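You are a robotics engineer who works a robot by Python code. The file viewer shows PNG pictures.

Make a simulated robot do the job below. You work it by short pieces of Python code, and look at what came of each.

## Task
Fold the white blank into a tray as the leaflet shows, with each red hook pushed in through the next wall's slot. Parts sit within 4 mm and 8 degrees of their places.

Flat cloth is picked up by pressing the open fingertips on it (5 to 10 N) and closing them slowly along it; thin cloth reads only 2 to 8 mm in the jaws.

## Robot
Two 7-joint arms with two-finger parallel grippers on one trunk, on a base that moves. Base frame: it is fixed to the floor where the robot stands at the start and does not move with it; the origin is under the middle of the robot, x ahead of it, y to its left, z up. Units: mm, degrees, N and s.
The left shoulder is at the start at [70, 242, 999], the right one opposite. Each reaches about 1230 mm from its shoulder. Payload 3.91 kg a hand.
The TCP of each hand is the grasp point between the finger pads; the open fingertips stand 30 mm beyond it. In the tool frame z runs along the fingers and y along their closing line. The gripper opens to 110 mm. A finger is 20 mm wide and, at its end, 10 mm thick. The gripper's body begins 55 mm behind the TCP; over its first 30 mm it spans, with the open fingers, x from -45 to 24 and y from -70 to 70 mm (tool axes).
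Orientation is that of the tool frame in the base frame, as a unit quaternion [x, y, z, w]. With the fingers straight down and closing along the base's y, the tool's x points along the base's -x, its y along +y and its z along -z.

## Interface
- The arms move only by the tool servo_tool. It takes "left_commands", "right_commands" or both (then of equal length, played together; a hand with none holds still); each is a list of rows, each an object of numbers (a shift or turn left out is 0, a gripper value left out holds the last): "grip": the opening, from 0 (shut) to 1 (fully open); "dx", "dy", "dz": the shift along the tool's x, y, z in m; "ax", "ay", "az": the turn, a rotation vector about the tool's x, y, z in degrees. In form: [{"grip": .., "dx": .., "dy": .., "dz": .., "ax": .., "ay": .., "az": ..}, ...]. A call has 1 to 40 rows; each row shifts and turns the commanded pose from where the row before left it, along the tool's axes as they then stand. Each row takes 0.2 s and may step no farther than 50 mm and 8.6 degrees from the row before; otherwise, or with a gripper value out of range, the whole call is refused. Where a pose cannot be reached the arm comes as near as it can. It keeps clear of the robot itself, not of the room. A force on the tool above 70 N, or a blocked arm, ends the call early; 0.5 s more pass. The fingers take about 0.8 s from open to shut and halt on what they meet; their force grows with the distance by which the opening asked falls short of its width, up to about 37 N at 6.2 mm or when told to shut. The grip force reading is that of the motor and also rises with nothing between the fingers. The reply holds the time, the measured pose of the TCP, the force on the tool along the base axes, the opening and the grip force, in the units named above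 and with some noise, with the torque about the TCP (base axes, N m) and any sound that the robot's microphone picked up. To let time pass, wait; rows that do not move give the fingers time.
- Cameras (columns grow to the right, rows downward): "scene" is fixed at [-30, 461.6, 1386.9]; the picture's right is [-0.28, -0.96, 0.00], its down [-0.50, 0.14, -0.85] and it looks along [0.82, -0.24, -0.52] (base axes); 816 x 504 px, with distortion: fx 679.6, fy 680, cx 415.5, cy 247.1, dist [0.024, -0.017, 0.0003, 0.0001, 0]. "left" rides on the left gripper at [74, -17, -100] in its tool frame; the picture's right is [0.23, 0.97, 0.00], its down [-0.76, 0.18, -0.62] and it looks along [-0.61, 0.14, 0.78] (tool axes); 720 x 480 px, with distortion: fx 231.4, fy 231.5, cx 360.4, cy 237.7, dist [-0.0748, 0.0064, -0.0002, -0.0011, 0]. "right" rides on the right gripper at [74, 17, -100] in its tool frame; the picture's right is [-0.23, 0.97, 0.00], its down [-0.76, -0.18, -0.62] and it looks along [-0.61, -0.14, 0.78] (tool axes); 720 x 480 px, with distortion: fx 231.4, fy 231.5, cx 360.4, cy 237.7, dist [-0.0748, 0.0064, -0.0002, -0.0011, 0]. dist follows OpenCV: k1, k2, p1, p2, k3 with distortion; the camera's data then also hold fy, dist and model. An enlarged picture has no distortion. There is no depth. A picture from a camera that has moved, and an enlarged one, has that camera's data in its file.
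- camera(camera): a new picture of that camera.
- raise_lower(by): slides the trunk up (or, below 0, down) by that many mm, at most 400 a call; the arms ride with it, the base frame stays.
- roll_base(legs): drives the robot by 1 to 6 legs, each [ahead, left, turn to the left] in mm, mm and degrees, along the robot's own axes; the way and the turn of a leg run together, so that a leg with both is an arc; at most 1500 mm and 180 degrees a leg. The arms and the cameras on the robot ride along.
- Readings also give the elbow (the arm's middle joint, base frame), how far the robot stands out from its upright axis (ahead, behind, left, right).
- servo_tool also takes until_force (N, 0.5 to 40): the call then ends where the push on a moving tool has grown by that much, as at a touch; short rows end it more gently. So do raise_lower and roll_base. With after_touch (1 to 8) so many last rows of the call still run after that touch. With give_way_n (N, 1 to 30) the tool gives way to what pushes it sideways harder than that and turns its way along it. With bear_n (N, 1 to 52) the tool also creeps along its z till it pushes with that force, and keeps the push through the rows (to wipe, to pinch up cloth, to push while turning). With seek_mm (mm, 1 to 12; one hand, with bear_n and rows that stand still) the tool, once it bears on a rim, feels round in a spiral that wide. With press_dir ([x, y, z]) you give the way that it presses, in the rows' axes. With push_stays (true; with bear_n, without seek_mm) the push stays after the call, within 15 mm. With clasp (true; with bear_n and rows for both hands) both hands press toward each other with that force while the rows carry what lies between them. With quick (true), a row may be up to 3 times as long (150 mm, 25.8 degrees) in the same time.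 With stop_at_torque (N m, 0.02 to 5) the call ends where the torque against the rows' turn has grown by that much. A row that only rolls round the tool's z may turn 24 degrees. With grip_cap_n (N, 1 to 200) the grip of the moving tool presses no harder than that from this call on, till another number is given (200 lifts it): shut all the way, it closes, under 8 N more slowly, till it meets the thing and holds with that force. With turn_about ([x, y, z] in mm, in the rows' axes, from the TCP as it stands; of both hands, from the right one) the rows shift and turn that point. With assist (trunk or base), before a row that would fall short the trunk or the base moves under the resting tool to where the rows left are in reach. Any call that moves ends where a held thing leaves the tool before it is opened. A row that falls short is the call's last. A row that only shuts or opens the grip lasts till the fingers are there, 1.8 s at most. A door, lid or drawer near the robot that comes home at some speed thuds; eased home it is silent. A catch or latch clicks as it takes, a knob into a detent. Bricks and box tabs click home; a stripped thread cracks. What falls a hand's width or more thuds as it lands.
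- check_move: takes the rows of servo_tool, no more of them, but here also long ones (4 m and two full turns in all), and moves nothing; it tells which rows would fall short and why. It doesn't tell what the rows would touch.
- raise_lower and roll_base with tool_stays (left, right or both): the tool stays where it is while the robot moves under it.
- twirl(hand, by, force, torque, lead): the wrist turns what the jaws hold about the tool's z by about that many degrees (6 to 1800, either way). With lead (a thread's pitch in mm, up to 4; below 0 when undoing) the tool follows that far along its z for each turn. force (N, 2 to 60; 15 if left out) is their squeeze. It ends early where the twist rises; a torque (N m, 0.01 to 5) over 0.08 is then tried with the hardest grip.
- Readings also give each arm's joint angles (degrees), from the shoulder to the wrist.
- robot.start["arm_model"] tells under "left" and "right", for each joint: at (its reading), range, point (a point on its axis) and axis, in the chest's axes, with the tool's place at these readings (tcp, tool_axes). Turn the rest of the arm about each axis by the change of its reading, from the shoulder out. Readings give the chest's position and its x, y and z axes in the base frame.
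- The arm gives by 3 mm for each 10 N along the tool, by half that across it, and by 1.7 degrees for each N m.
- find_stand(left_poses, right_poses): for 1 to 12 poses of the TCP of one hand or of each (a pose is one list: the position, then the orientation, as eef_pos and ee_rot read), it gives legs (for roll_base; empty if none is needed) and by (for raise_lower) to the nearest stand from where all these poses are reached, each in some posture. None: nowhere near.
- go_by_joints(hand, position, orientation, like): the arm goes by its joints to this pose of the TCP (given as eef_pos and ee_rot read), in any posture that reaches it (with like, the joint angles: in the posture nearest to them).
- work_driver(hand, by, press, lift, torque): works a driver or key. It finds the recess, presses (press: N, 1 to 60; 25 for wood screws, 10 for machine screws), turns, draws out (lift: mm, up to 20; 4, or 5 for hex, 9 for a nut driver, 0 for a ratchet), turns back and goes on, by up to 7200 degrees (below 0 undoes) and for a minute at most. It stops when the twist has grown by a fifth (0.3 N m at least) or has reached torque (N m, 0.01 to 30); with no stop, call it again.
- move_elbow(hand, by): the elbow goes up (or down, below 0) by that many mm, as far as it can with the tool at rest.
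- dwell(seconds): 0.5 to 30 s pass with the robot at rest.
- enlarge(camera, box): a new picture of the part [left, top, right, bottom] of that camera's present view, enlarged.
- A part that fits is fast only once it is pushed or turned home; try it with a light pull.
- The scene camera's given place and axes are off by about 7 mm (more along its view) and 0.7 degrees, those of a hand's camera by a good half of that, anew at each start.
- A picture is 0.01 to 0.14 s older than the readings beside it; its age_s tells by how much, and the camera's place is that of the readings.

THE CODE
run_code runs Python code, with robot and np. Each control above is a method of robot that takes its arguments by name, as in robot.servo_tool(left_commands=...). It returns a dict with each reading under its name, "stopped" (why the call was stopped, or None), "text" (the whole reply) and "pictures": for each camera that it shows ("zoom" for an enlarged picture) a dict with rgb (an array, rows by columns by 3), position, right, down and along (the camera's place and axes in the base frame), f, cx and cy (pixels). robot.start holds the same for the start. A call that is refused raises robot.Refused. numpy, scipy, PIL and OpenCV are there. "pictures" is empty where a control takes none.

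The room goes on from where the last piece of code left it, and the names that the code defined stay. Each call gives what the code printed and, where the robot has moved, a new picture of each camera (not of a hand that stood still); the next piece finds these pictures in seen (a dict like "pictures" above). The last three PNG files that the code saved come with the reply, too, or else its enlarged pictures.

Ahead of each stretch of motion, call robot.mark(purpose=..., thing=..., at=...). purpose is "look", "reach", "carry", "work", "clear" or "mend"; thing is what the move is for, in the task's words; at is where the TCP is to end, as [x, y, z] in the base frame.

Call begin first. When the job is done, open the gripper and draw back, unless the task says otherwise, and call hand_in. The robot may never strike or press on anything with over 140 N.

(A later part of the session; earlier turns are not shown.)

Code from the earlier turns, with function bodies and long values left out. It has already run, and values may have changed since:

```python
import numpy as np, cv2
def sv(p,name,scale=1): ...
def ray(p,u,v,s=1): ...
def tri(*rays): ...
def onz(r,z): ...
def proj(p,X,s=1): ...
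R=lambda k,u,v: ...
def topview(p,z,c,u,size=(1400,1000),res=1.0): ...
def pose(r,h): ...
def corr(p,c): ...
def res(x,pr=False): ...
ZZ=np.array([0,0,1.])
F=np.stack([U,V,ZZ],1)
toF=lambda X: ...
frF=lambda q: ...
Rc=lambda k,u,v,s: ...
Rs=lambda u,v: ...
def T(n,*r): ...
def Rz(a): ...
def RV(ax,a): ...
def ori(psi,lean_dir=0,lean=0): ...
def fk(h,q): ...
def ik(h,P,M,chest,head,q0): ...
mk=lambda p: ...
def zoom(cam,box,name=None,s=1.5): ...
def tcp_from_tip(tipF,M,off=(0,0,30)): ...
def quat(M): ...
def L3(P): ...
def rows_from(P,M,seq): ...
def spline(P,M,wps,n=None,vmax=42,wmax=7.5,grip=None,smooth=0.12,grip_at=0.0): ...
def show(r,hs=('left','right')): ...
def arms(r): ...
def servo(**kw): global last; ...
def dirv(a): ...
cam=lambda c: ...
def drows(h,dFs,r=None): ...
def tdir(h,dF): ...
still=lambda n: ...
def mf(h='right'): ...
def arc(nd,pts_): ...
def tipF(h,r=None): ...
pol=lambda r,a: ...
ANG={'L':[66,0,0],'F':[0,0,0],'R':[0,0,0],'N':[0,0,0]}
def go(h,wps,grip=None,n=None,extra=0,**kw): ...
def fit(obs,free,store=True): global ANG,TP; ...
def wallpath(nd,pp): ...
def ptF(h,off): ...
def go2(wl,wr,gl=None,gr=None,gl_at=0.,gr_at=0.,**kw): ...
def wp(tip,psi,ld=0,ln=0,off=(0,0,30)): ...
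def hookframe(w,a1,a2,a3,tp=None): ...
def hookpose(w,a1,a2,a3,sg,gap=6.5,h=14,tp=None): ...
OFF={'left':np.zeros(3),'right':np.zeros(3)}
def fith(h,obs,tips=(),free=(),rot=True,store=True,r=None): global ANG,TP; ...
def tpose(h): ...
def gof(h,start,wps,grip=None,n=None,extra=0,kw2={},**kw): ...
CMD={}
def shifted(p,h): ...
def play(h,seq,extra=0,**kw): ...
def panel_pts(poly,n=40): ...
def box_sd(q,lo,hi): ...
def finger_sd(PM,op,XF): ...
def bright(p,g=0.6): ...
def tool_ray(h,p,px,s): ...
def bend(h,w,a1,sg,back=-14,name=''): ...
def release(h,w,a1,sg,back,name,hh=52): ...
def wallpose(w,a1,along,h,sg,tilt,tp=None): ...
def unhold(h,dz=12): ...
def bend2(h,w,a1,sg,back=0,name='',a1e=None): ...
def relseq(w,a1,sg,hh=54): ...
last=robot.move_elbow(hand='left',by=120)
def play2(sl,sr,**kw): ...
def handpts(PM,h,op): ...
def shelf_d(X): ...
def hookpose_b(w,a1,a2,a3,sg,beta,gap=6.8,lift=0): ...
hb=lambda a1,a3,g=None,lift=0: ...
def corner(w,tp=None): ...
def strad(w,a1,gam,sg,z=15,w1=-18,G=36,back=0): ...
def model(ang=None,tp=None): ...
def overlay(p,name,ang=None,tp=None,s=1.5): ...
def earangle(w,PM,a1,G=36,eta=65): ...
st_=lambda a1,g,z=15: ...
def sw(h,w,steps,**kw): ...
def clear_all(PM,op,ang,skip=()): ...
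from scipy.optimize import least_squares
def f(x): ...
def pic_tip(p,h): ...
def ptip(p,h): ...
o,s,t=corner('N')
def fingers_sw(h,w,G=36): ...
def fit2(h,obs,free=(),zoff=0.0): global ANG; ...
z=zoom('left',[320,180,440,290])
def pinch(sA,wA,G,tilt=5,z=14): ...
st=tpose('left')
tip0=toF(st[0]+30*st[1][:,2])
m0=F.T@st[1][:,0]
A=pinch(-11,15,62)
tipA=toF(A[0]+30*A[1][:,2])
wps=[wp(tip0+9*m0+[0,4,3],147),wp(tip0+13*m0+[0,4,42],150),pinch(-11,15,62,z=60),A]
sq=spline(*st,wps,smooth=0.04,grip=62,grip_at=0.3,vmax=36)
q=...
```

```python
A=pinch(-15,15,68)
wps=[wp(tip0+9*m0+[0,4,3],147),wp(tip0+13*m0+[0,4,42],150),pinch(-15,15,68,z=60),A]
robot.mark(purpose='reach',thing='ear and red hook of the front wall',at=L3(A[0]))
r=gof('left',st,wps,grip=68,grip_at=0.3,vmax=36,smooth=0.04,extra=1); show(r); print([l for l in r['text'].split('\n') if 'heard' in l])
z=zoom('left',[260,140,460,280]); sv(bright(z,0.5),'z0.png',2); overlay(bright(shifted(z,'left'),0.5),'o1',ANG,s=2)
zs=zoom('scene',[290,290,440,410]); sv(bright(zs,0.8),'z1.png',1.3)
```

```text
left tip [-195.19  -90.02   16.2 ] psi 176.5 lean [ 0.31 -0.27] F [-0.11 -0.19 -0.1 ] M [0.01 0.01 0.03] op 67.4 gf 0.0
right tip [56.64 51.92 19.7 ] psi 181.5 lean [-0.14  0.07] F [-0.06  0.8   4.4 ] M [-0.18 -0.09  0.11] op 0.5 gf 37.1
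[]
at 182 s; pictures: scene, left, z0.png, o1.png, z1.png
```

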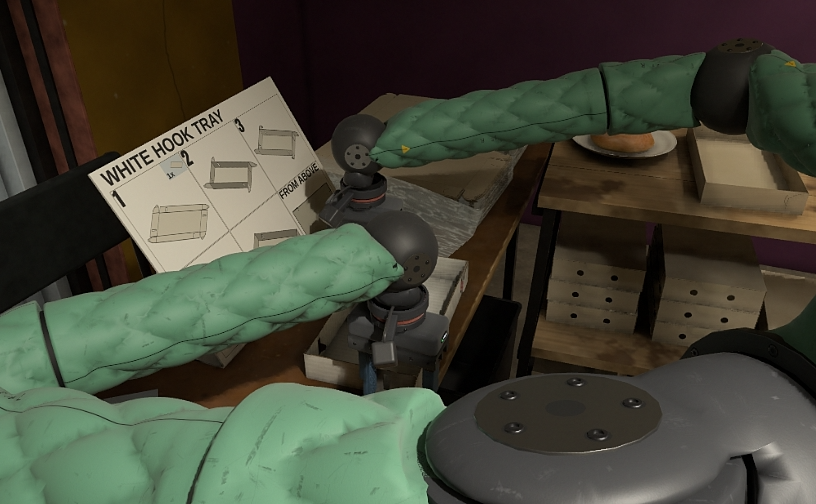

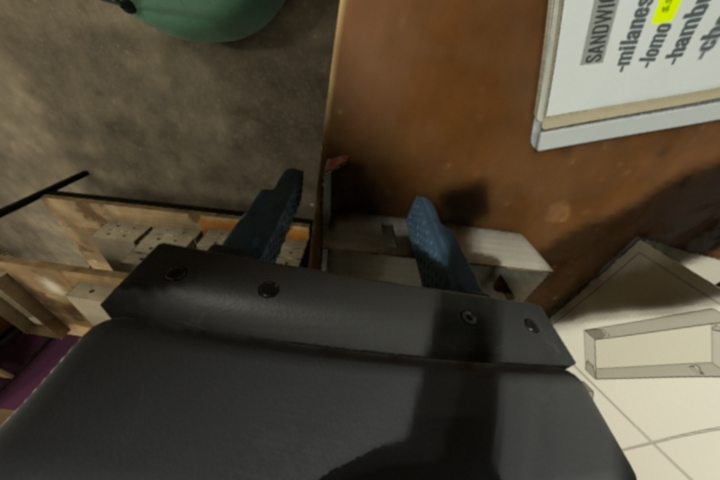

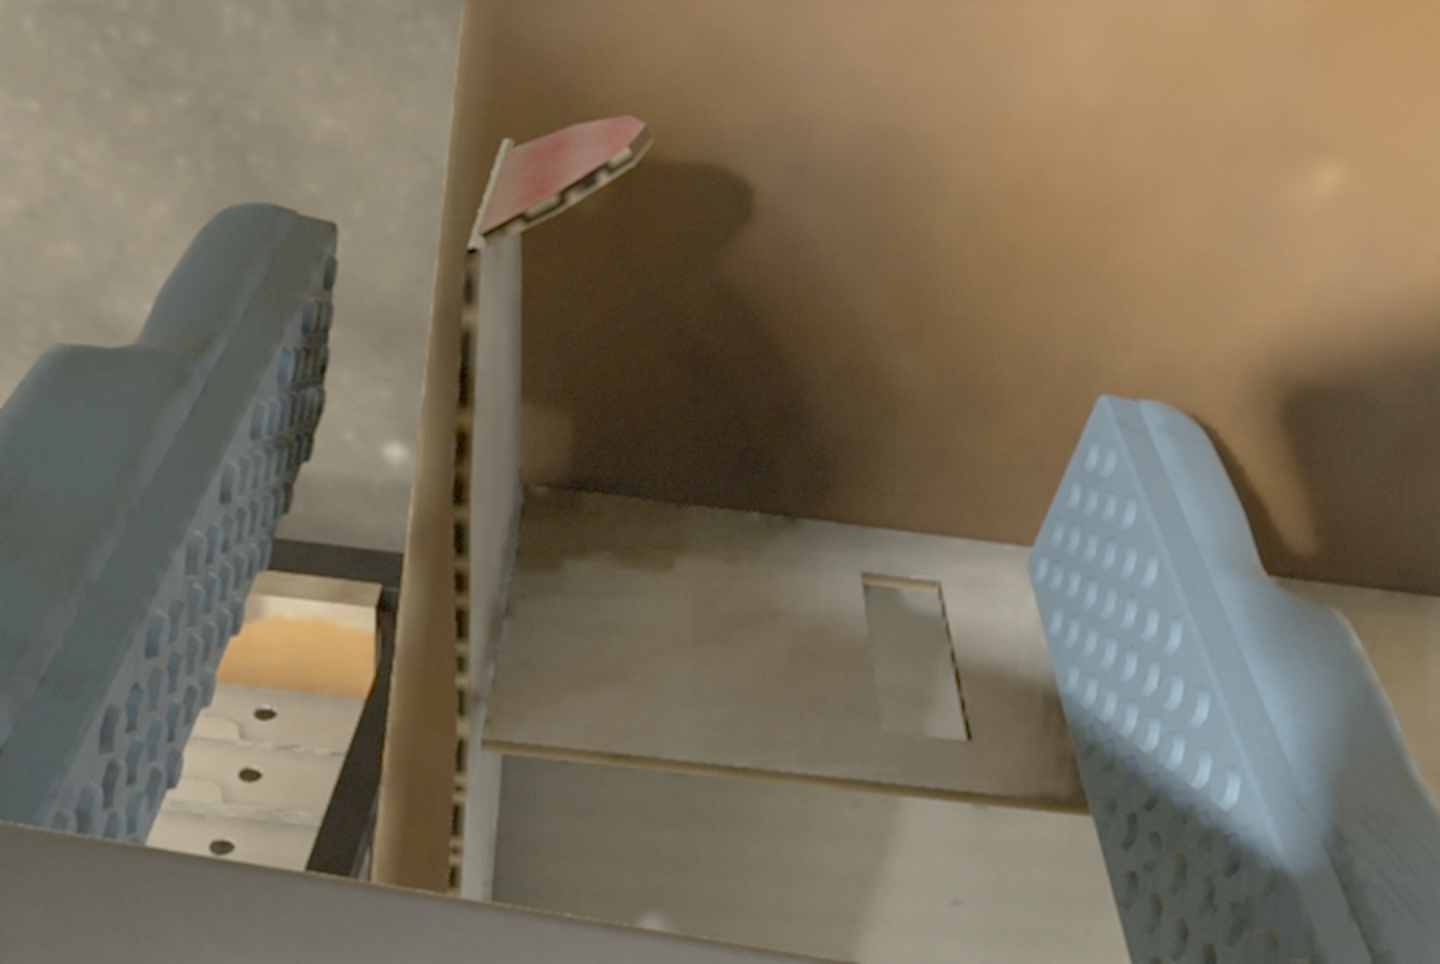

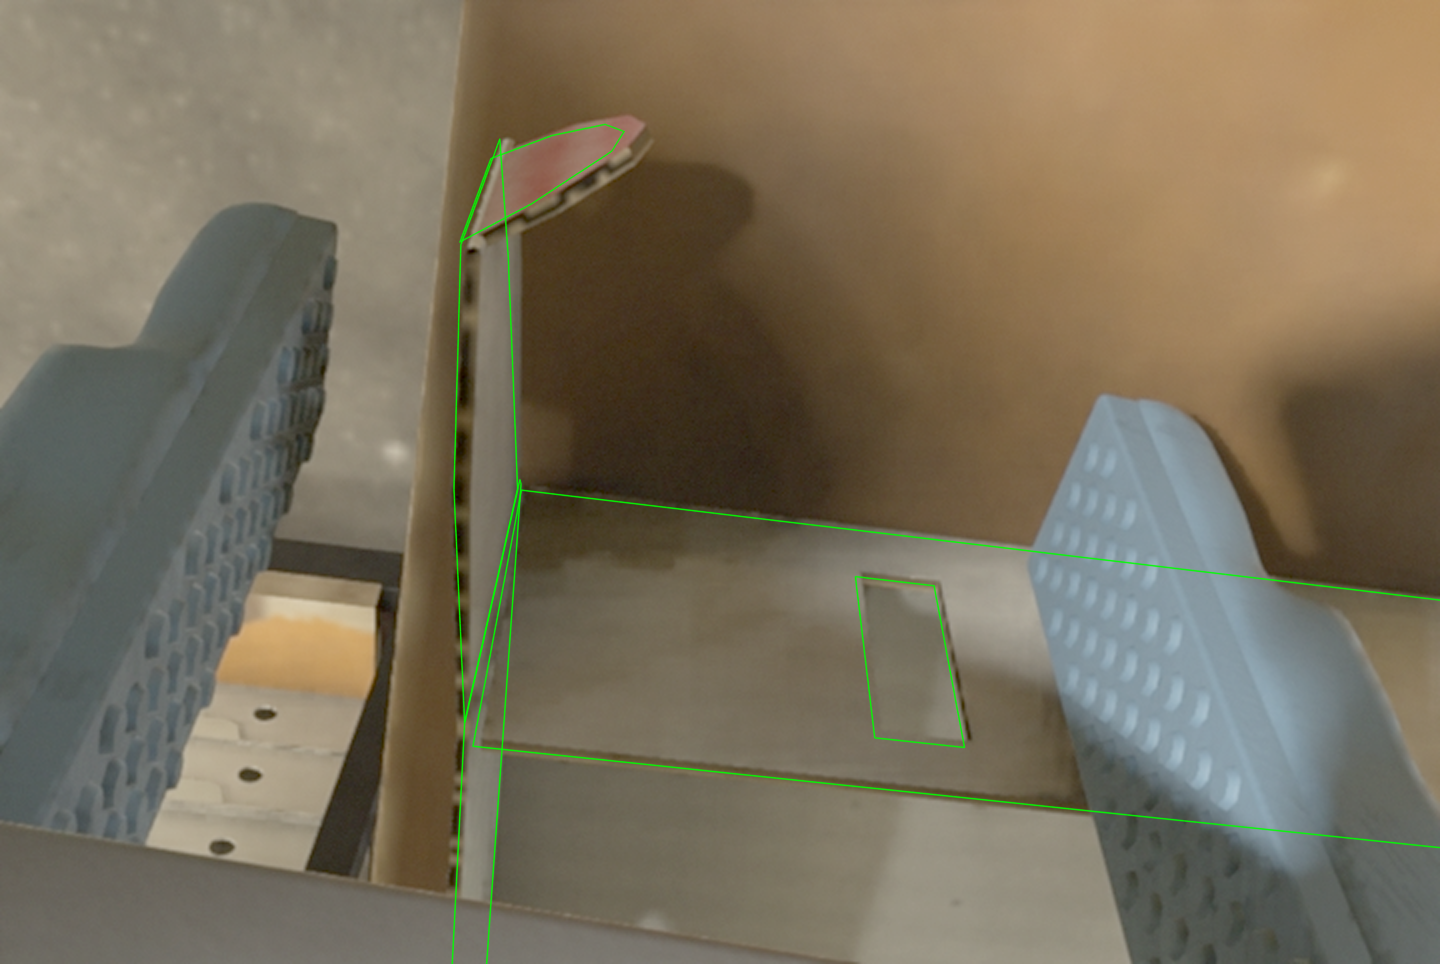

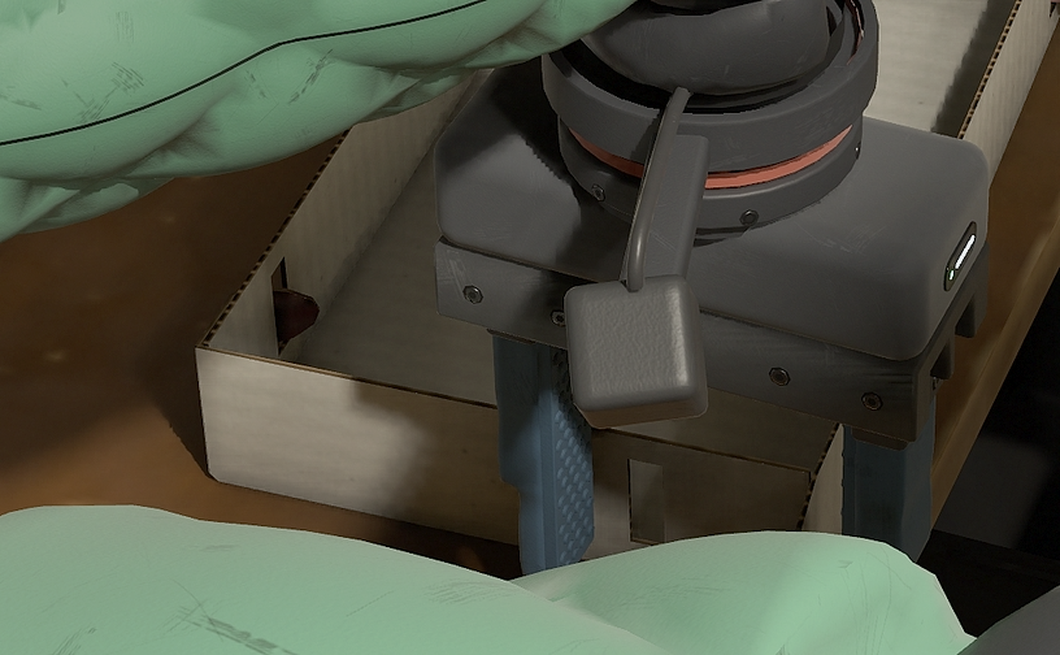

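```python
fit2('left',[(z,2,'N_o',1,(482,739)),(z,2,'N_o',0,(523,485)),(z,2,'Ns_o',0,(861,573)),(z,2,'Ns_o',3,(941,582)),(z,2,'Ns_o',2,(971,741)),(z,2,'Ns_o',1,(882,732)),(z,2,'Re_o',3,(468,248)),(z,2,'Re_o',2,(503,139)),(z,2,'Rh_o',3,(646,124)),(z,2,'R',2,(468,720))],free=('R0','R1','R2'),zoff=-0.8)
o,s,t=corner('R')
def bp(p,h,sc,px,zz):
    q=shifted(p,h)
    so=least_squares(lambda x:proj(q,frF((o+x[0]*s+x[1]*t+zz*ZZ)[None]),sc)[0]-px,[20,10]); return np.round(so.x,1)
print(fingers_sw('left','R',67.4))
for px in [(1029,570),(1102,395),(337,222)]: print(bp(z,'left',2,px,15.4))
P,M=CMD['left']; print([np.round([(toF(P+M@[-10,y_,22])-o)@s,(toF(P+M@[-10,y_,22])-o)@t],1) for y_ in(-34,34)])
```

```text
off [-0.73 -0.2  -0.8 ] {'R0': np.float64(88.8), 'R1': np.float64(-2.6), 'R2': np.float64(61.9)} res [-0.3 -0.1  0.3 -0.3  0.  -0.4 -0.1 -0.4  0.1 -0.1 -0.  -0.2 -0.1  0.2  0.3  0.5 -0.3  0.1  0.   0.6]
[[-15.8  14.9]
 [ 51.4   8.7]
 [-13.9  34.9]
 [ 53.2  28.6]]
[51.8  6.8]
[53.4 26.7]
[-15.9  33.5]
[array([-15.,  15.]), array([52.7,  9.1])]
at 182 s; pictures: none, as the robot has not moved
```

```python
CMD['left']=(CMD['left'][0]+F@(-0.8*s-1.0*t+1.2*ZZ),CMD['left'][1])
pl=[(-8,14,68),(0,14,62),(6,13.5,54),(11,12.5,47),(14.5,11,41),(16.5,9.5,36),(17.3,8.5,32)]
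seq=[(*pinch(a,b,G),G) for a,b,G in pl]
for (P,M,G) in seq: print(earangle('R',(P,M),88.8,G=G,eta=62))
robot.mark(purpose='work',thing='ear of the front wall, folded round the near wall',at=L3(seq[-1][0]))
r=play('left',seq,extra=3); show(r); print(mf('left'))
z=zoom('left',[300,165,420,265]); sv(bright(z,0.5),'z0.png',2)
```

```text
(np.float64(-0.5), array([10.59, 46.68, 20.73]))
(np.float64(7.0), array([16.35, 44.86, 20.85]))
(np.float64(33.0), array([33.53, 33.14, 21.21]))
(np.float64(49.5), array([41.03, 22.21, 21.36]))
(np.float64(60.5), array([44.16, 13.92, 21.43]))
(np.float64(67.5), array([45.31,  8.4 , 21.45]))
(np.float64(71.5), array([45.66,  5.19, 21.46]))
left tip [-192.09  -76.1    13.8 ] psi 176.4 lean [-0.03  0.11] F [ 0.25 -0.55  0.  ] M [-0.03 -0.01 -0.01] op 32.3 gf 0.1
right tip [56.57 51.96 19.7 ] psi 181.3 lean [-0. -0.] F [0.47 0.2  4.  ] M [-0.07 -0.07 -0.03] op 0.5 gf 37.0
[-0.53  0.   -0.32]
at 184 s; pictures: scene, left, z0.png
```

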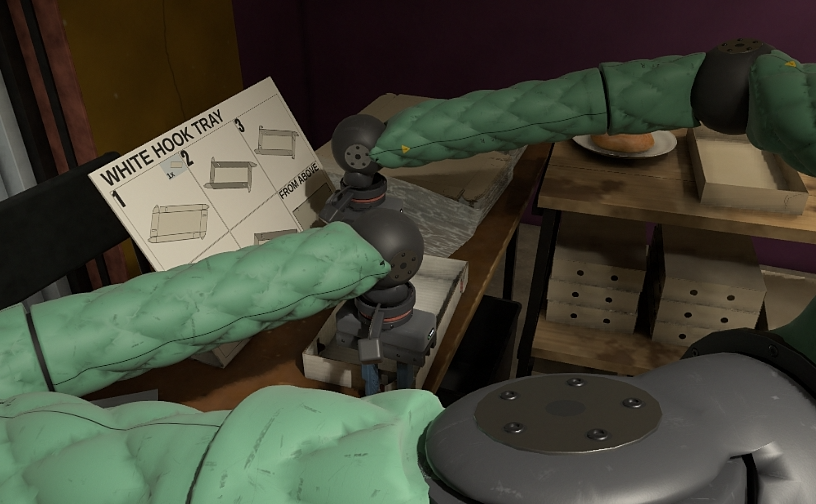

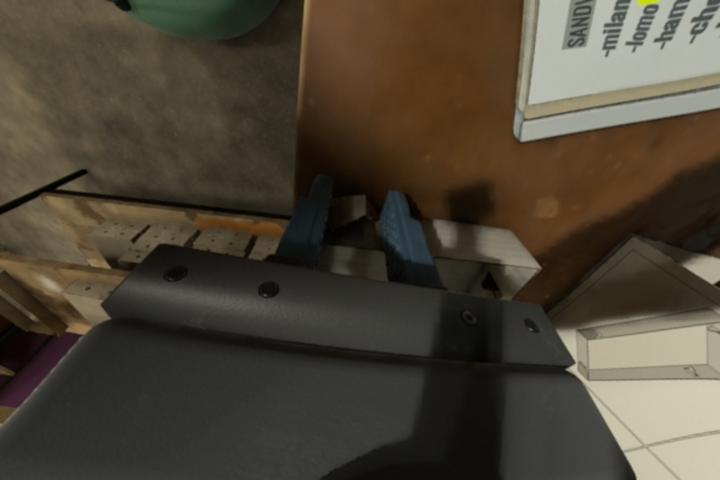

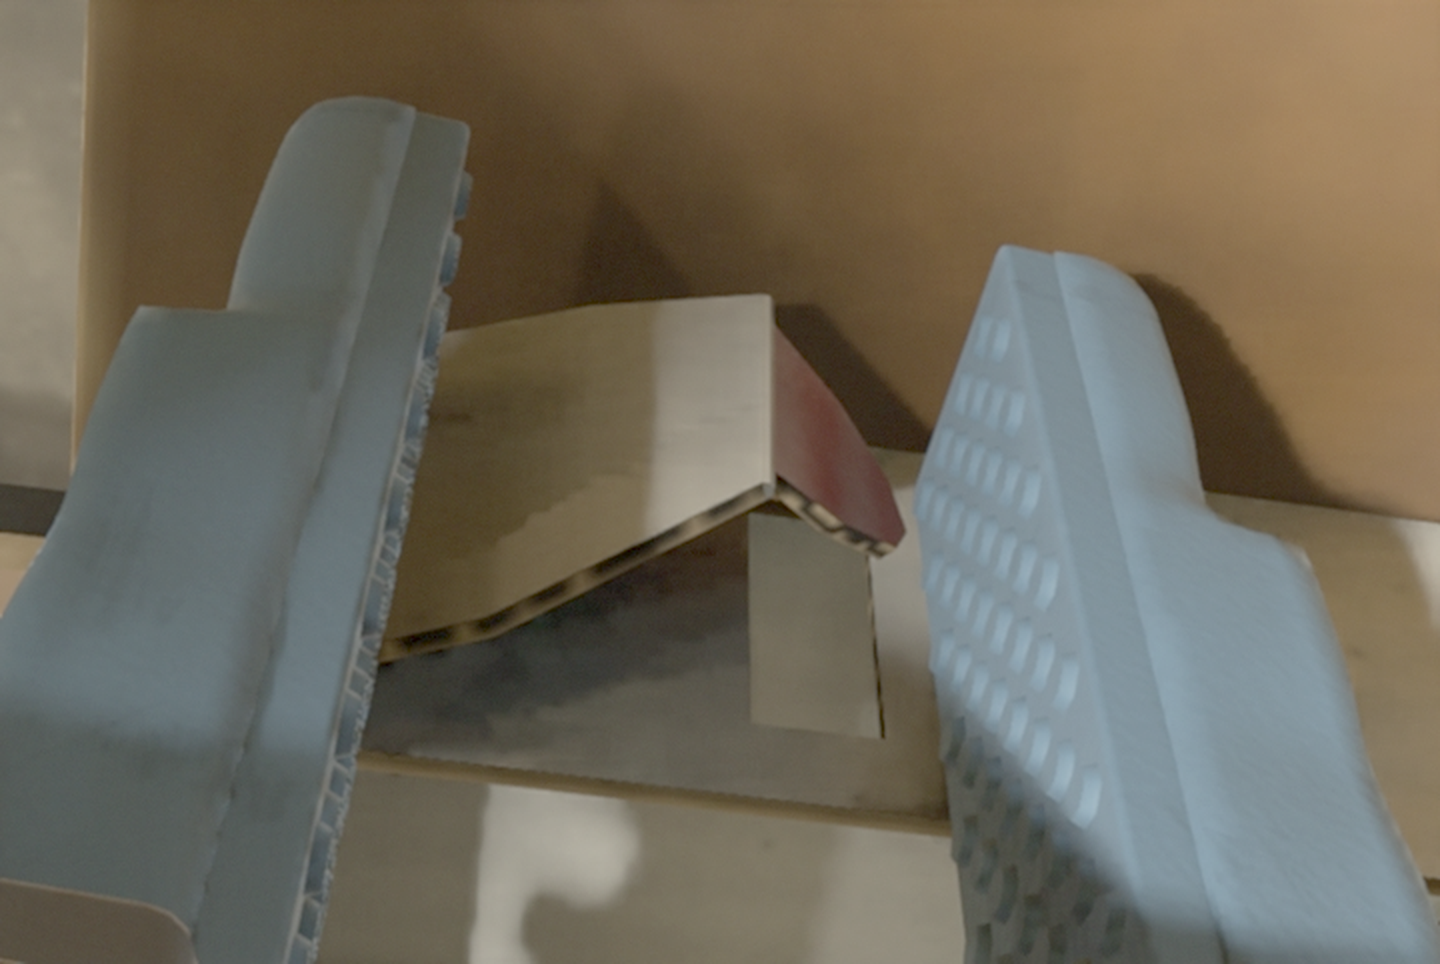

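```python
ANG['R']=[88.8,72,62]
fit2('left',[(z,2,'Ns_o',2,(885,739)),(z,2,'Ns_o',1,(751,724)),(z,2,'Re_o',3,(769,484)),(z,2,'Re_o',2,(769,294)),(z,2,'Rh_o',3,(907,531)),(z,2,'Rh_o',4,(895,546))],free=('R1','R2'),zoff=0)
print(fingers_sw('left','R',32.3))
for px in [(915,500),(1003,245),(469,124)]: print(bp(z,'left',2,px,13.8))
q=model(ANG)['Rh_o'][3]-o; print('tip',q@s,q@t,q[2])
print('wall foot',bp(z,'left',2,(1300,506),0.3),'wall top',bp(z,'left',2,(600,781),42.2))
overlay(bright(shifted(z,'left'),0.5),'o1',ANG,s=2)
```

```text
off [ 1.01 -2.13  0.  ] {'R1': np.float64(68.7), 'R2': np.float64(62.8)} res [ 0.3 -0.1  0.4 -0.1 -0.5 -0.1 -0.3  0.3 -0.2 -0.2  0.2  0.2]
[[13.6  8.2]
 [45.8  5.2]
 [15.5 28.1]
 [47.6 25.1]]
[47.1  4.6]
[48.9 24.4]
[14.7 27.7]
tip 45.32357109005283 7.279738091912919 21.45378076676769
wall foot [78.9 -0.3] wall top [27.   0.5]
at 184 s; pictures: o1.png
```

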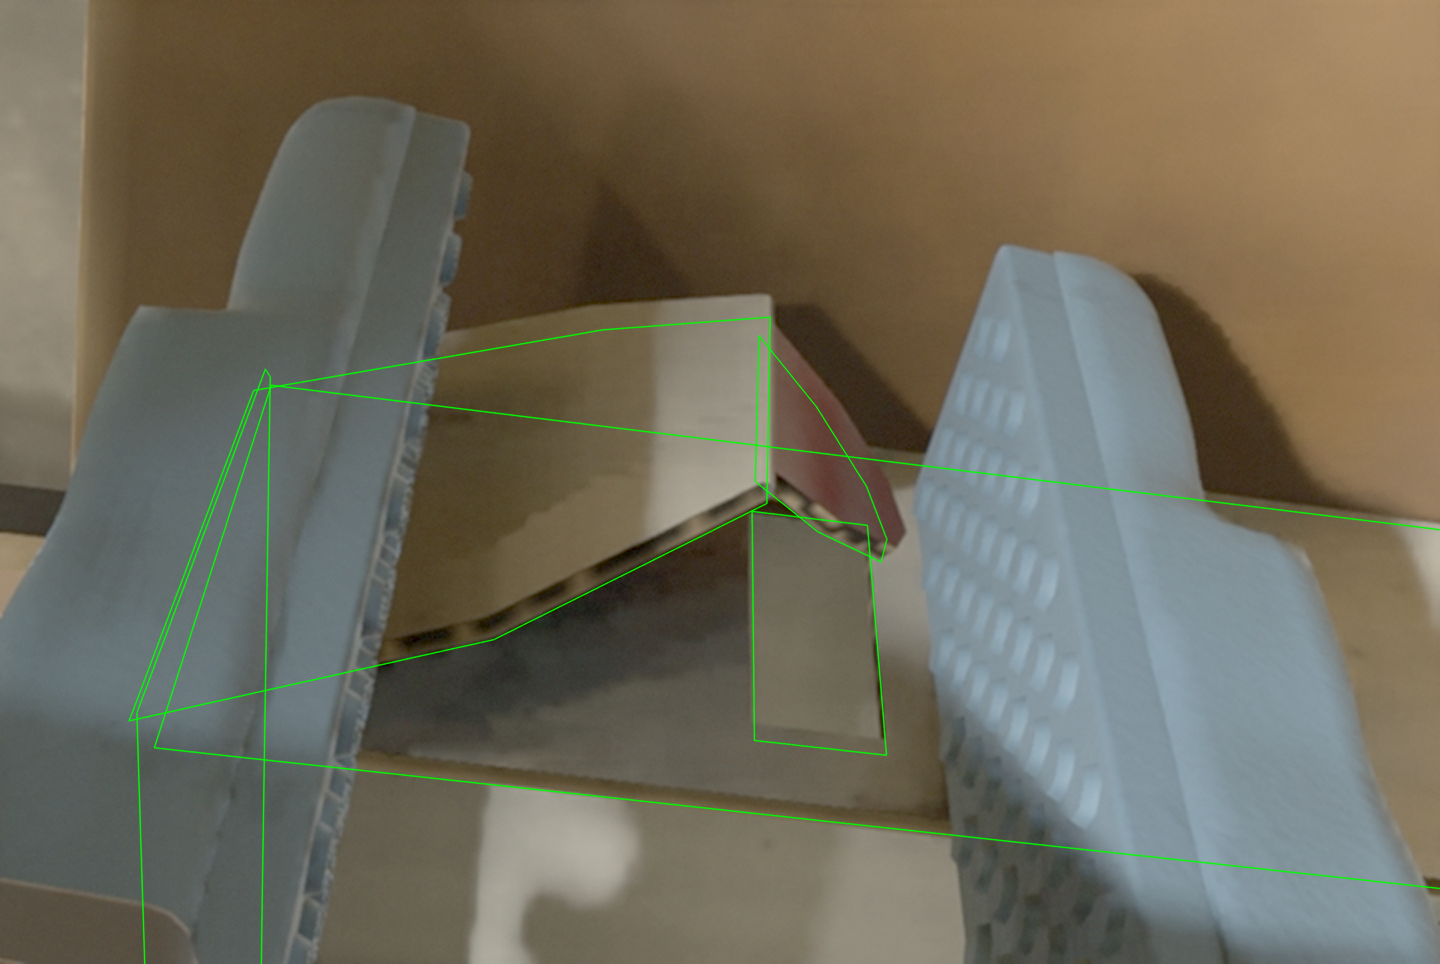

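```python
CMD['left']=pinch(13.7,8.0,32)
seq=[(*pinch(14.2,7.1,32,3.5),None),(*pinch(14.2,6.4,32,2),None),(*pinch(15.7,6.3,26,2),26),(*pinch(14.2,6.3,26,2),26)]
robot.mark(purpose='work',thing='red hook of the front wall, into the near wall slot',at=L3(seq[-1][0]))
r=play('left',seq,extra=3); show(r); print(mf('left'),[l for l in r['text'].split('\n') if 'heard' in l])
z=zoom('left',[300,165,420,265]); sv(bright(z,0.5),'z0.png',2)
```

```text
left tip [-192.46  -78.76   14.8 ] psi 179.6 lean [0.22 0.07] F [-0.94 -0.03 -0.5 ] M [ 0.01  0.01 -0.01] op 26.6 gf 0.1
right tip [56.84 51.91 19.7 ] psi 181.3 lean [-0. -0.] F [1.35 1.39 4.7 ] M [-0.09 -0.08 -0.02] op 0.5 gf 37.1
[-0.47  0.01 -0.32] []
at 186 s; pictures: scene, left, z0.png
```

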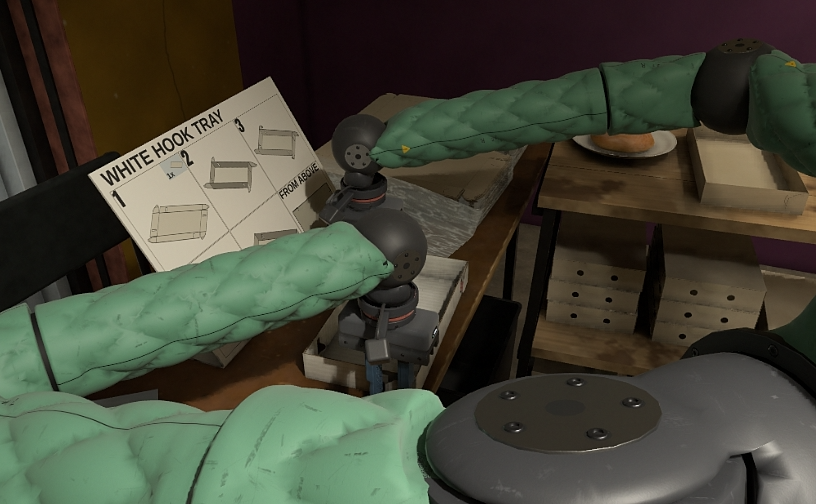

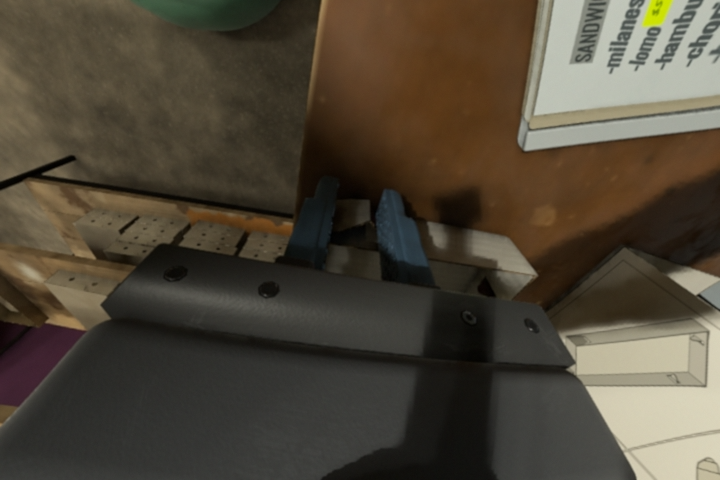

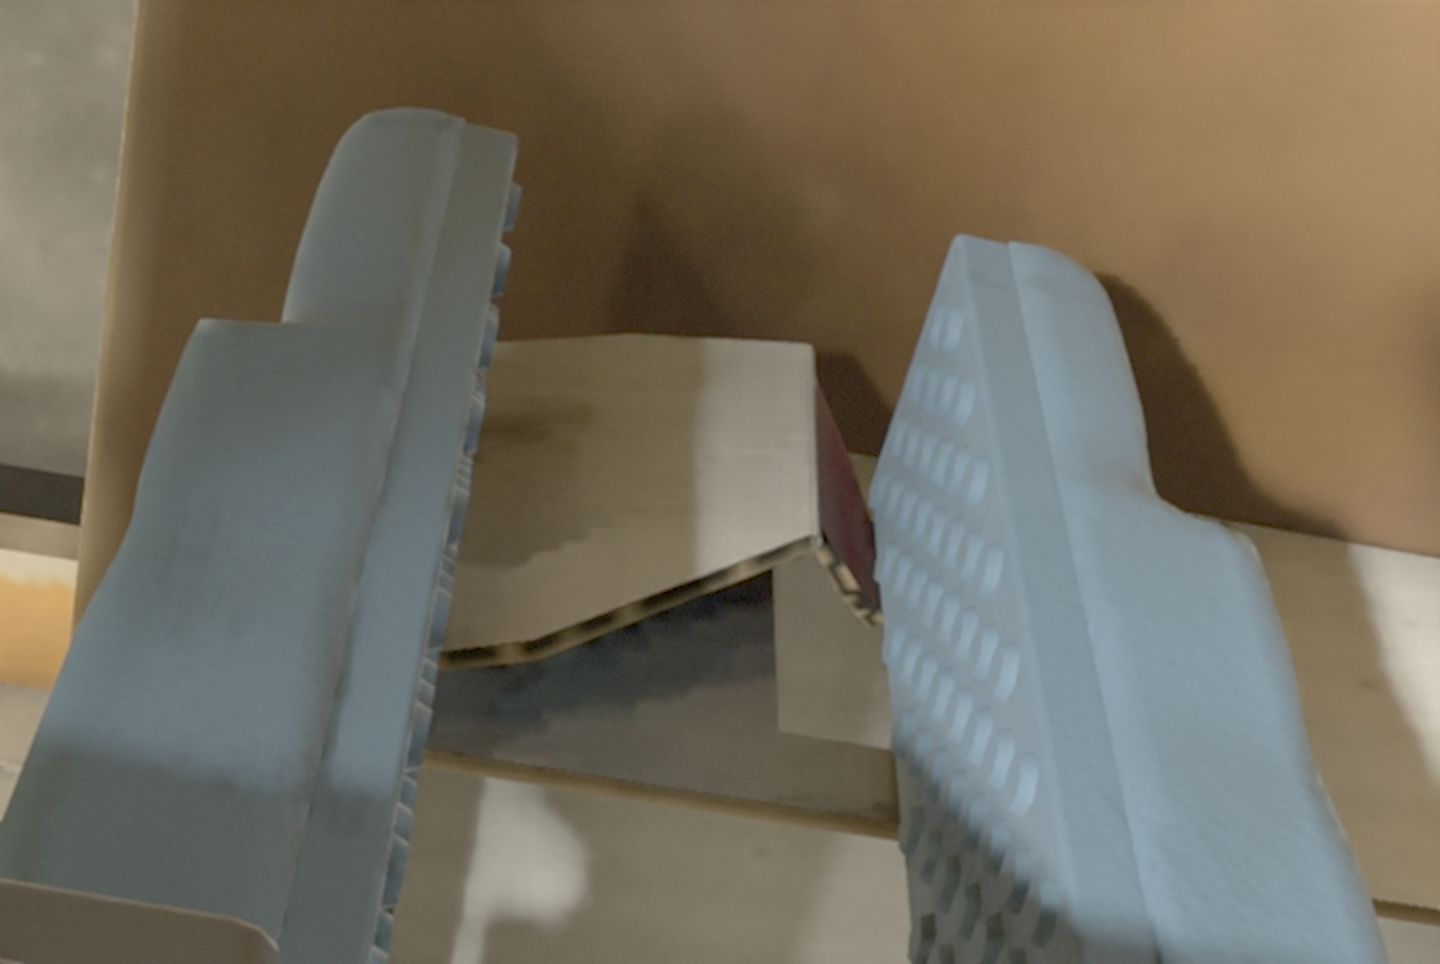

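```python
fit2('left',[(z,2,'Ns_o',1,(779,730)),(z,2,'Re_o',3,(815,536)),(z,2,'Re_o',2,(811,344)),(z,2,'Rh_o',4,(881,613)),(z,2,'Rh',4,(864,622))],free=('R1','R2'),zoff=-0.5)
print(fingers_sw('left','R',26.6))
for px in [(869,497),(958,235),(517,134)]: print(bp(z,'left',2,px,14.3))
q=model(ANG)['Rh_o'][3]-o; print('tip',q@s,q@t,q[2])
print('wall foot',bp(z,'left',2,(1300,533),0.3),'wall top',bp(z,'left',2,(600,777),42.2))
```

```text
off [ 0.31 -1.4  -0.5 ] {'R1': np.float64(72.9), 'R2': np.float64(74.8)} res [ 0.3 -0.  -0.3 -0.4 -0.2 -0.3  0.2  0.5 -0.   0.3]
[[15.   8.2]
 [41.6  7.2]
 [15.8 28.2]
 [42.4 27.2]]
[41.9  5.2]
[42.8 25.4]
[14.6 26.7]
tip 43.50302276957099 2.0777161919993863 21.415645715775344
wall foot [77.9 -0.2] wall top [25.4  0.5]
at 186 s; pictures: none, as the robot has not moved
```

```python
CMD['left']=pinch(14.8,7.0,26,2)
seq=[(*pinch(a,b,26,g),None) for a,b,g in [(13.7,6.3,2),(13.3,5.2,1.5),(13.3,3.6,1),(13.3,1.6,0.5)]]
robot.mark(purpose='work',thing='red hook of the front wall, pushed through the near wall slot',at=L3(seq[-1][0]))
r=play('left',seq,extra=3); show(r); print(mf('left'),[l for l in r['text'].split('\n') if 'heard' in l])
z=zoom('left',[300,165,420,265]); sv(bright(z,0.5),'z0.png',2)
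```

```text
left tip [-186.68  -80.15   14.4 ] psi 181.0 lean [-0.22 -0.07] F [-1.47  0.22 -1.6 ] M [ 0.02  0.05 -0.02] op 26.4 gf 0.6
right tip [56.81 51.93 19.7 ] psi 181.5 lean [-0.03  0.11] F [0.86 0.34 4.5 ] M [-0.11 -0.07  0.08] op 0.5 gf 37.1
[-1.6  -0.04 -0.04] ['heard: click']
at 187 s; pictures: scene, left, z0.png
```

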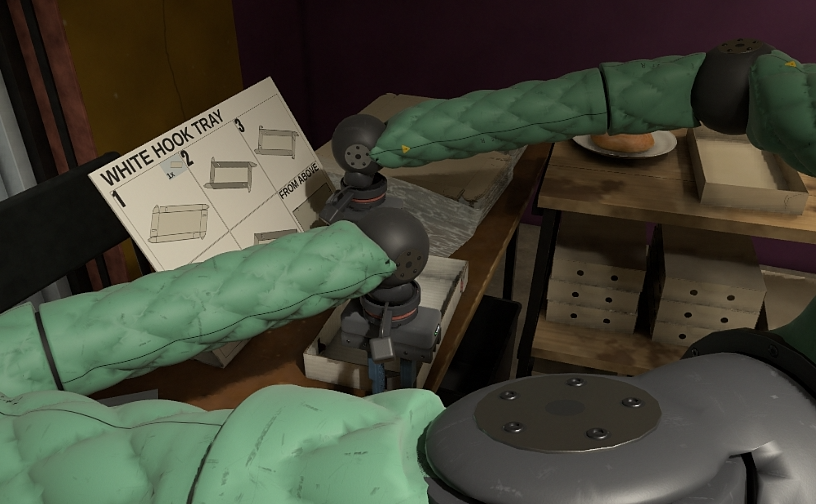

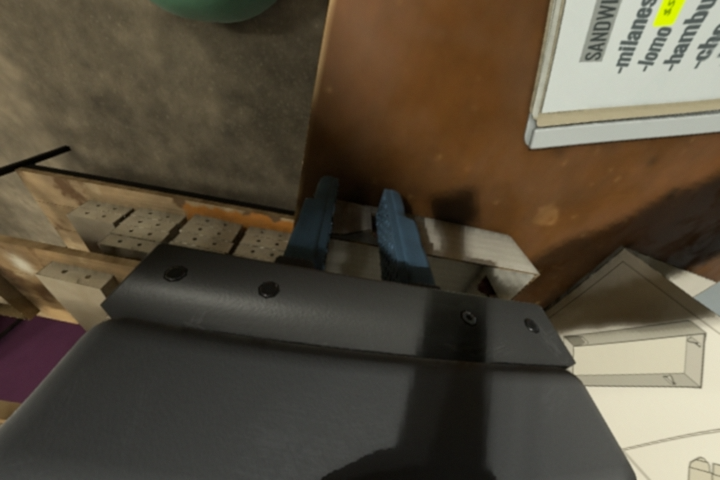

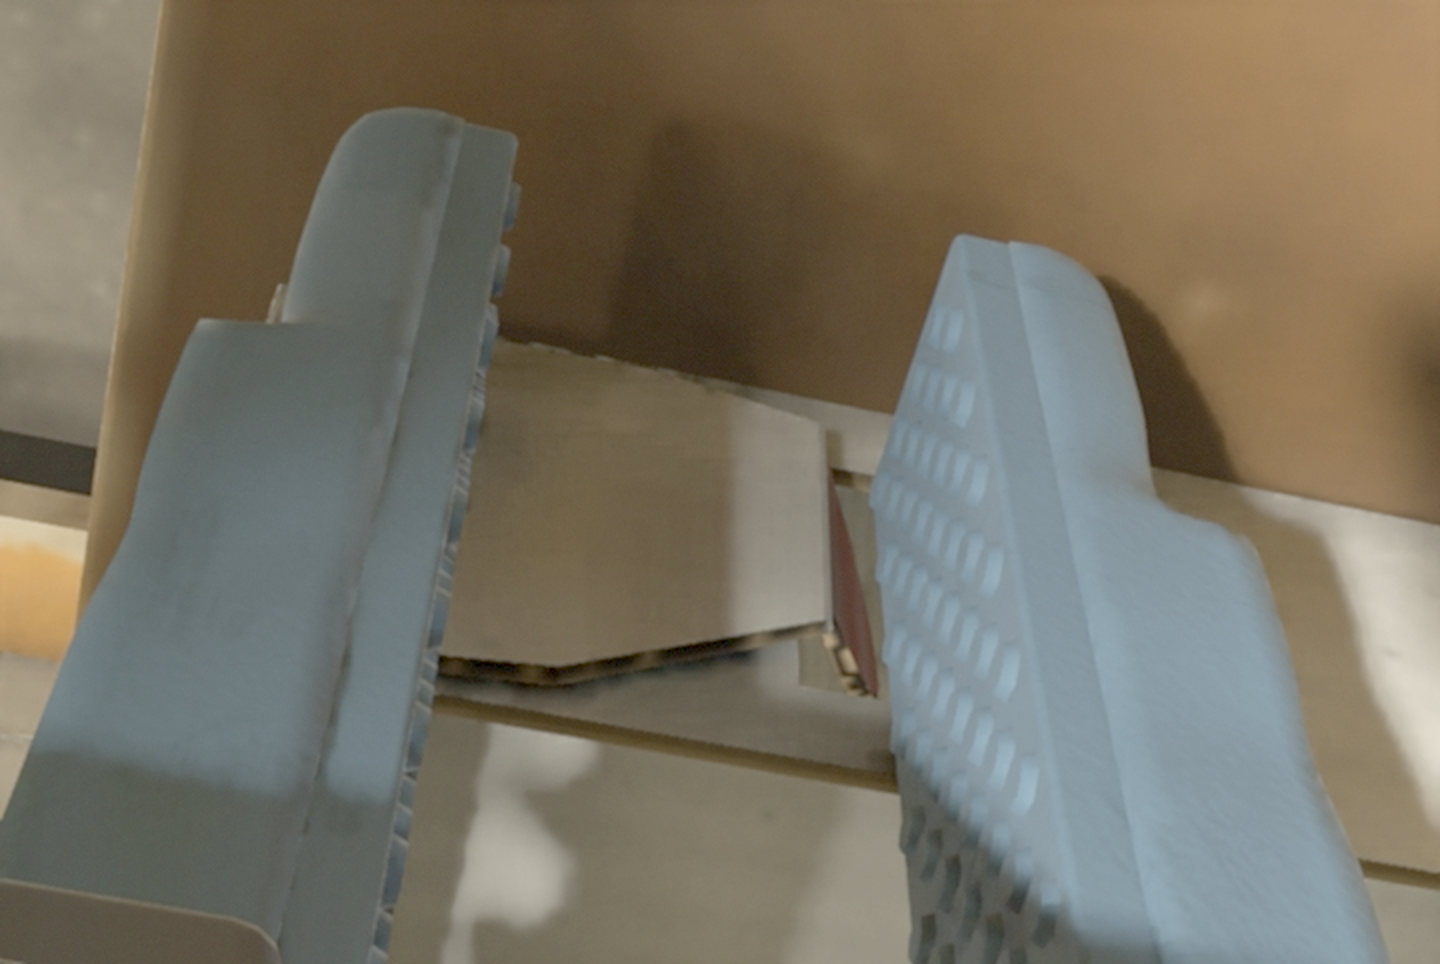

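```python
ANG['R']=[88.8,87.5,65]
fit2('left',[(z,2,'Ns_o',1,(799,685)),(z,2,'Re_o',3,(826,622)),(z,2,'Re_o',2,(820,421)),(z,2,'Rh_o',5,(861,677))],free=('R1','R2'),zoff=-0.3)
print(fingers_sw('left','R',26.4))
for px in [(869,497),(958,235),(517,134)]: print(bp(z,'left',2,px,14.1))
st=CMD['left']
wps=[pinch(10,7,26,0,z=20),pinch(-10.5,6,60,0,z=54),pinch(-10.5,-24.8,60,0,z=54),pinch(-10.5,-24.8,60,0,z=12)]
sq=spline(*st,wps,smooth=0.06,grip=60,grip_at=0.15,vmax=22)
for P,M,g in sq: print(np.round(toF(P+30*M[:,2]),1),clear_all((P,M),g or 26,ANG))
robot.mark(purpose='reach',thing='red hook of the front wall, from inside, to set it square',at=L3(wps[-1][0]))
r=play('left',sq,extra=1); show(r); print([l for l in r['text'].split('\n') if 'heard' in l])
z=zoom('left',[300,150,440,265]); sv(bright(z,0.5),'z0.png',2)
```

```text
off [-0.11  0.48 -0.3 ] {'R1': np.float64(88.6), 'R2': np.float64(61.0)} res [ 0.2  0.1 -0.1  0.1  0.1  0.4 -0.2 -0.5]
[[15.7  2.6]
 [42.1  2.2]
 [16.  22.6]
 [42.4 22.2]]
[41.4  1.5]
[41.8 21.6]
[13.8 22.2]
[-189.3  -84.6   18.7] ('Re', 1.5)
[-190.8  -87.    31.7] ('N', 5.9)
[-189.7  -88.8   49.7] ('N', 9.0)
[-175.2  -88.8   54. ] ('N', 11.8)
[-160.1  -88.3   50.4] ('N', 9.5)
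[-159.3  -88.3   32.5] ('N', 5.5)
[-159.3  -88.3   18.5] ('Rh', 4.7)
[-159.3  -88.3   12. ] ('Rh', 4.7)
left tip [-159.63  -85.14   12.5 ] psi 181.5 lean [-0.03  0.11] F [ 0.33  0.22 -0.6 ] M [ 0.    0.01 -0.01] op 59.3 gf 0.1
right tip [56.58 51.91 19.7 ] psi 181.5 lean [-0.03  0.11] F [-0.22  0.33  3.7 ] M [-0.06 -0.16  0.06] op 0.5 gf 36.5
[]
at 189 s; pictures: scene, left, z0.png
```

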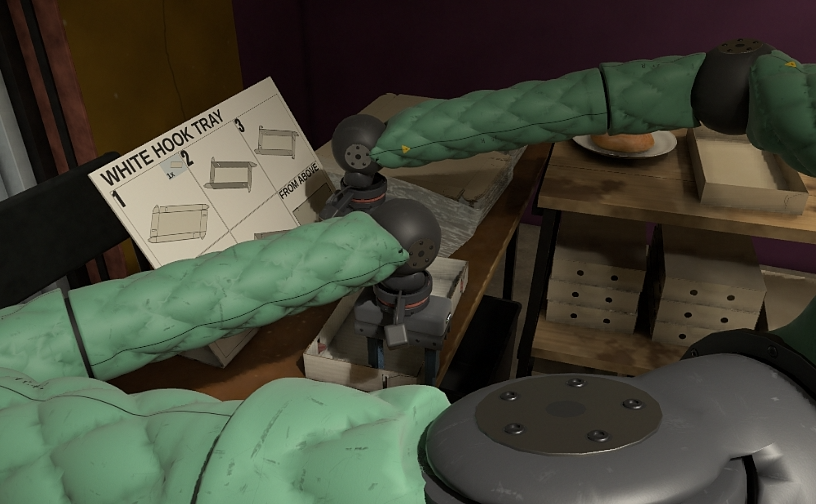

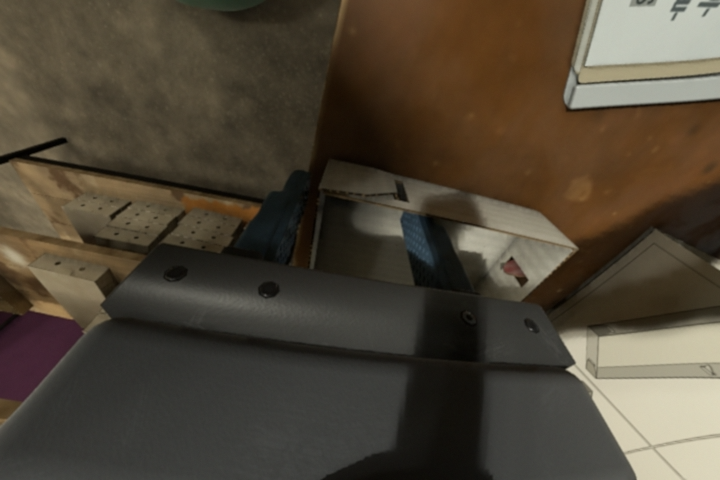

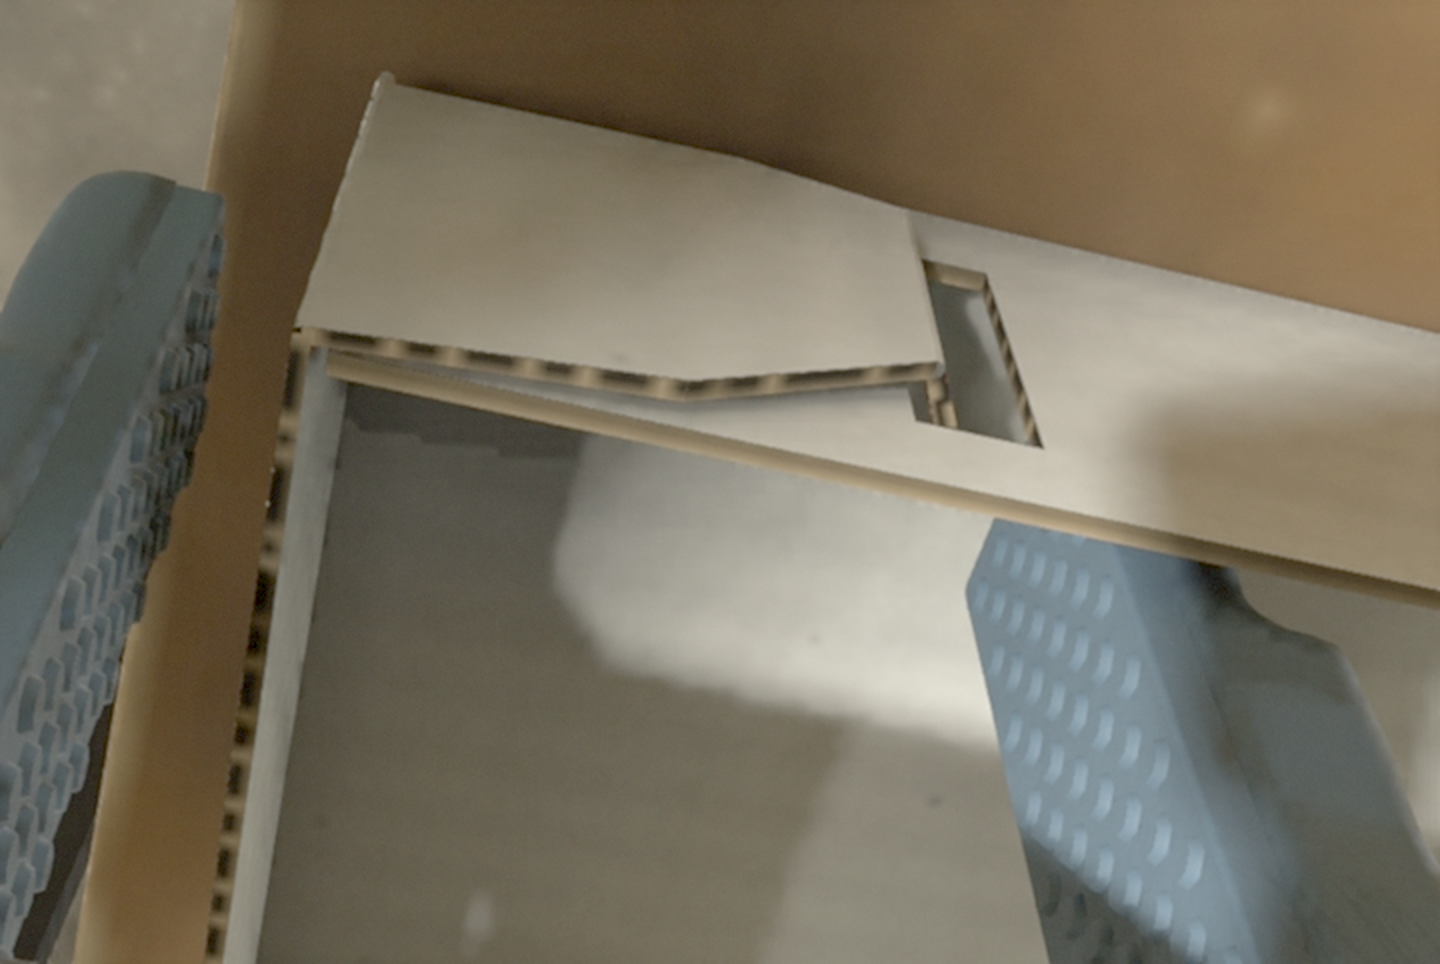

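```python
fit2('left',[(z,2,'Ns_o',1,(915,420)),(z,2,'Ns_o',2,(1044,448)),(z,2,'Ns_o',3,(988,273)),(z,2,'Re_o',3,(938,362)),(z,2,'N_o',1,(328,355))],free=('R1',),zoff=-0.3)
print(fingers_sw('left','R',59.3)); a_=bp(z,'left',2,(224,197),12.2); b_=bp(z,'left',2,(966,590),12.2); print(a_,b_)
ds=20.3-(a_[0]+b_[0])/2; dw=np.clip(-4.3-a_[1],-1,1.5); print(ds,dw)
robot.mark(purpose='work',thing='red hook of the front wall, set square inside the slot',at=L3(pose(last,'left')[0]+F@(ds*s+dw*t)))
rr=drows('left',[ds*s+dw*t]); rr[0]['grip']=52/110
r=servo(left_commands=rr+[dict(grip=37.5/110)]+still(4),grip_cap_n=20); show(r); print(mf('left'),[l for l in r['text'].split('\n') if 'heard' in l])
z=zoom('left',[300,150,440,265]); sv(bright(z,0.5),'z0.png',2)
```

```text
off [-1.16 -0.03 -0.3 ] {'R1': np.float64(88.4)} res [ 0.1  0.2  0.1  0.2  0.1 -0.2 -0.1 -0.  -0.2 -0. ]
[[ -7.  -23.3]
 [ 52.3 -23.6]
 [ -6.9  -3.3]
 [ 52.4  -3.6]]
[-9.6 -5.3] [ 51.7 -24.8]
-0.75 1.0
left tip [-161.33  -86.4    11.2 ] psi 181.4 lean [-0.07 -0.14] F [-3.35 -2.37 -0.4 ] M [ 0.05 -0.02 -0.19] op 38.4 gf 6.4
right tip [57.01 51.3  18.7 ] psi 181.3 lean [-0. -0.] F [2.74 2.92 3.3 ] M [-0.09 -0.04 -0.03] op 0.5 gf 36.7
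[-2.3  -2.39  0.08] []
at 191 s; pictures: scene, left, z0.png
```

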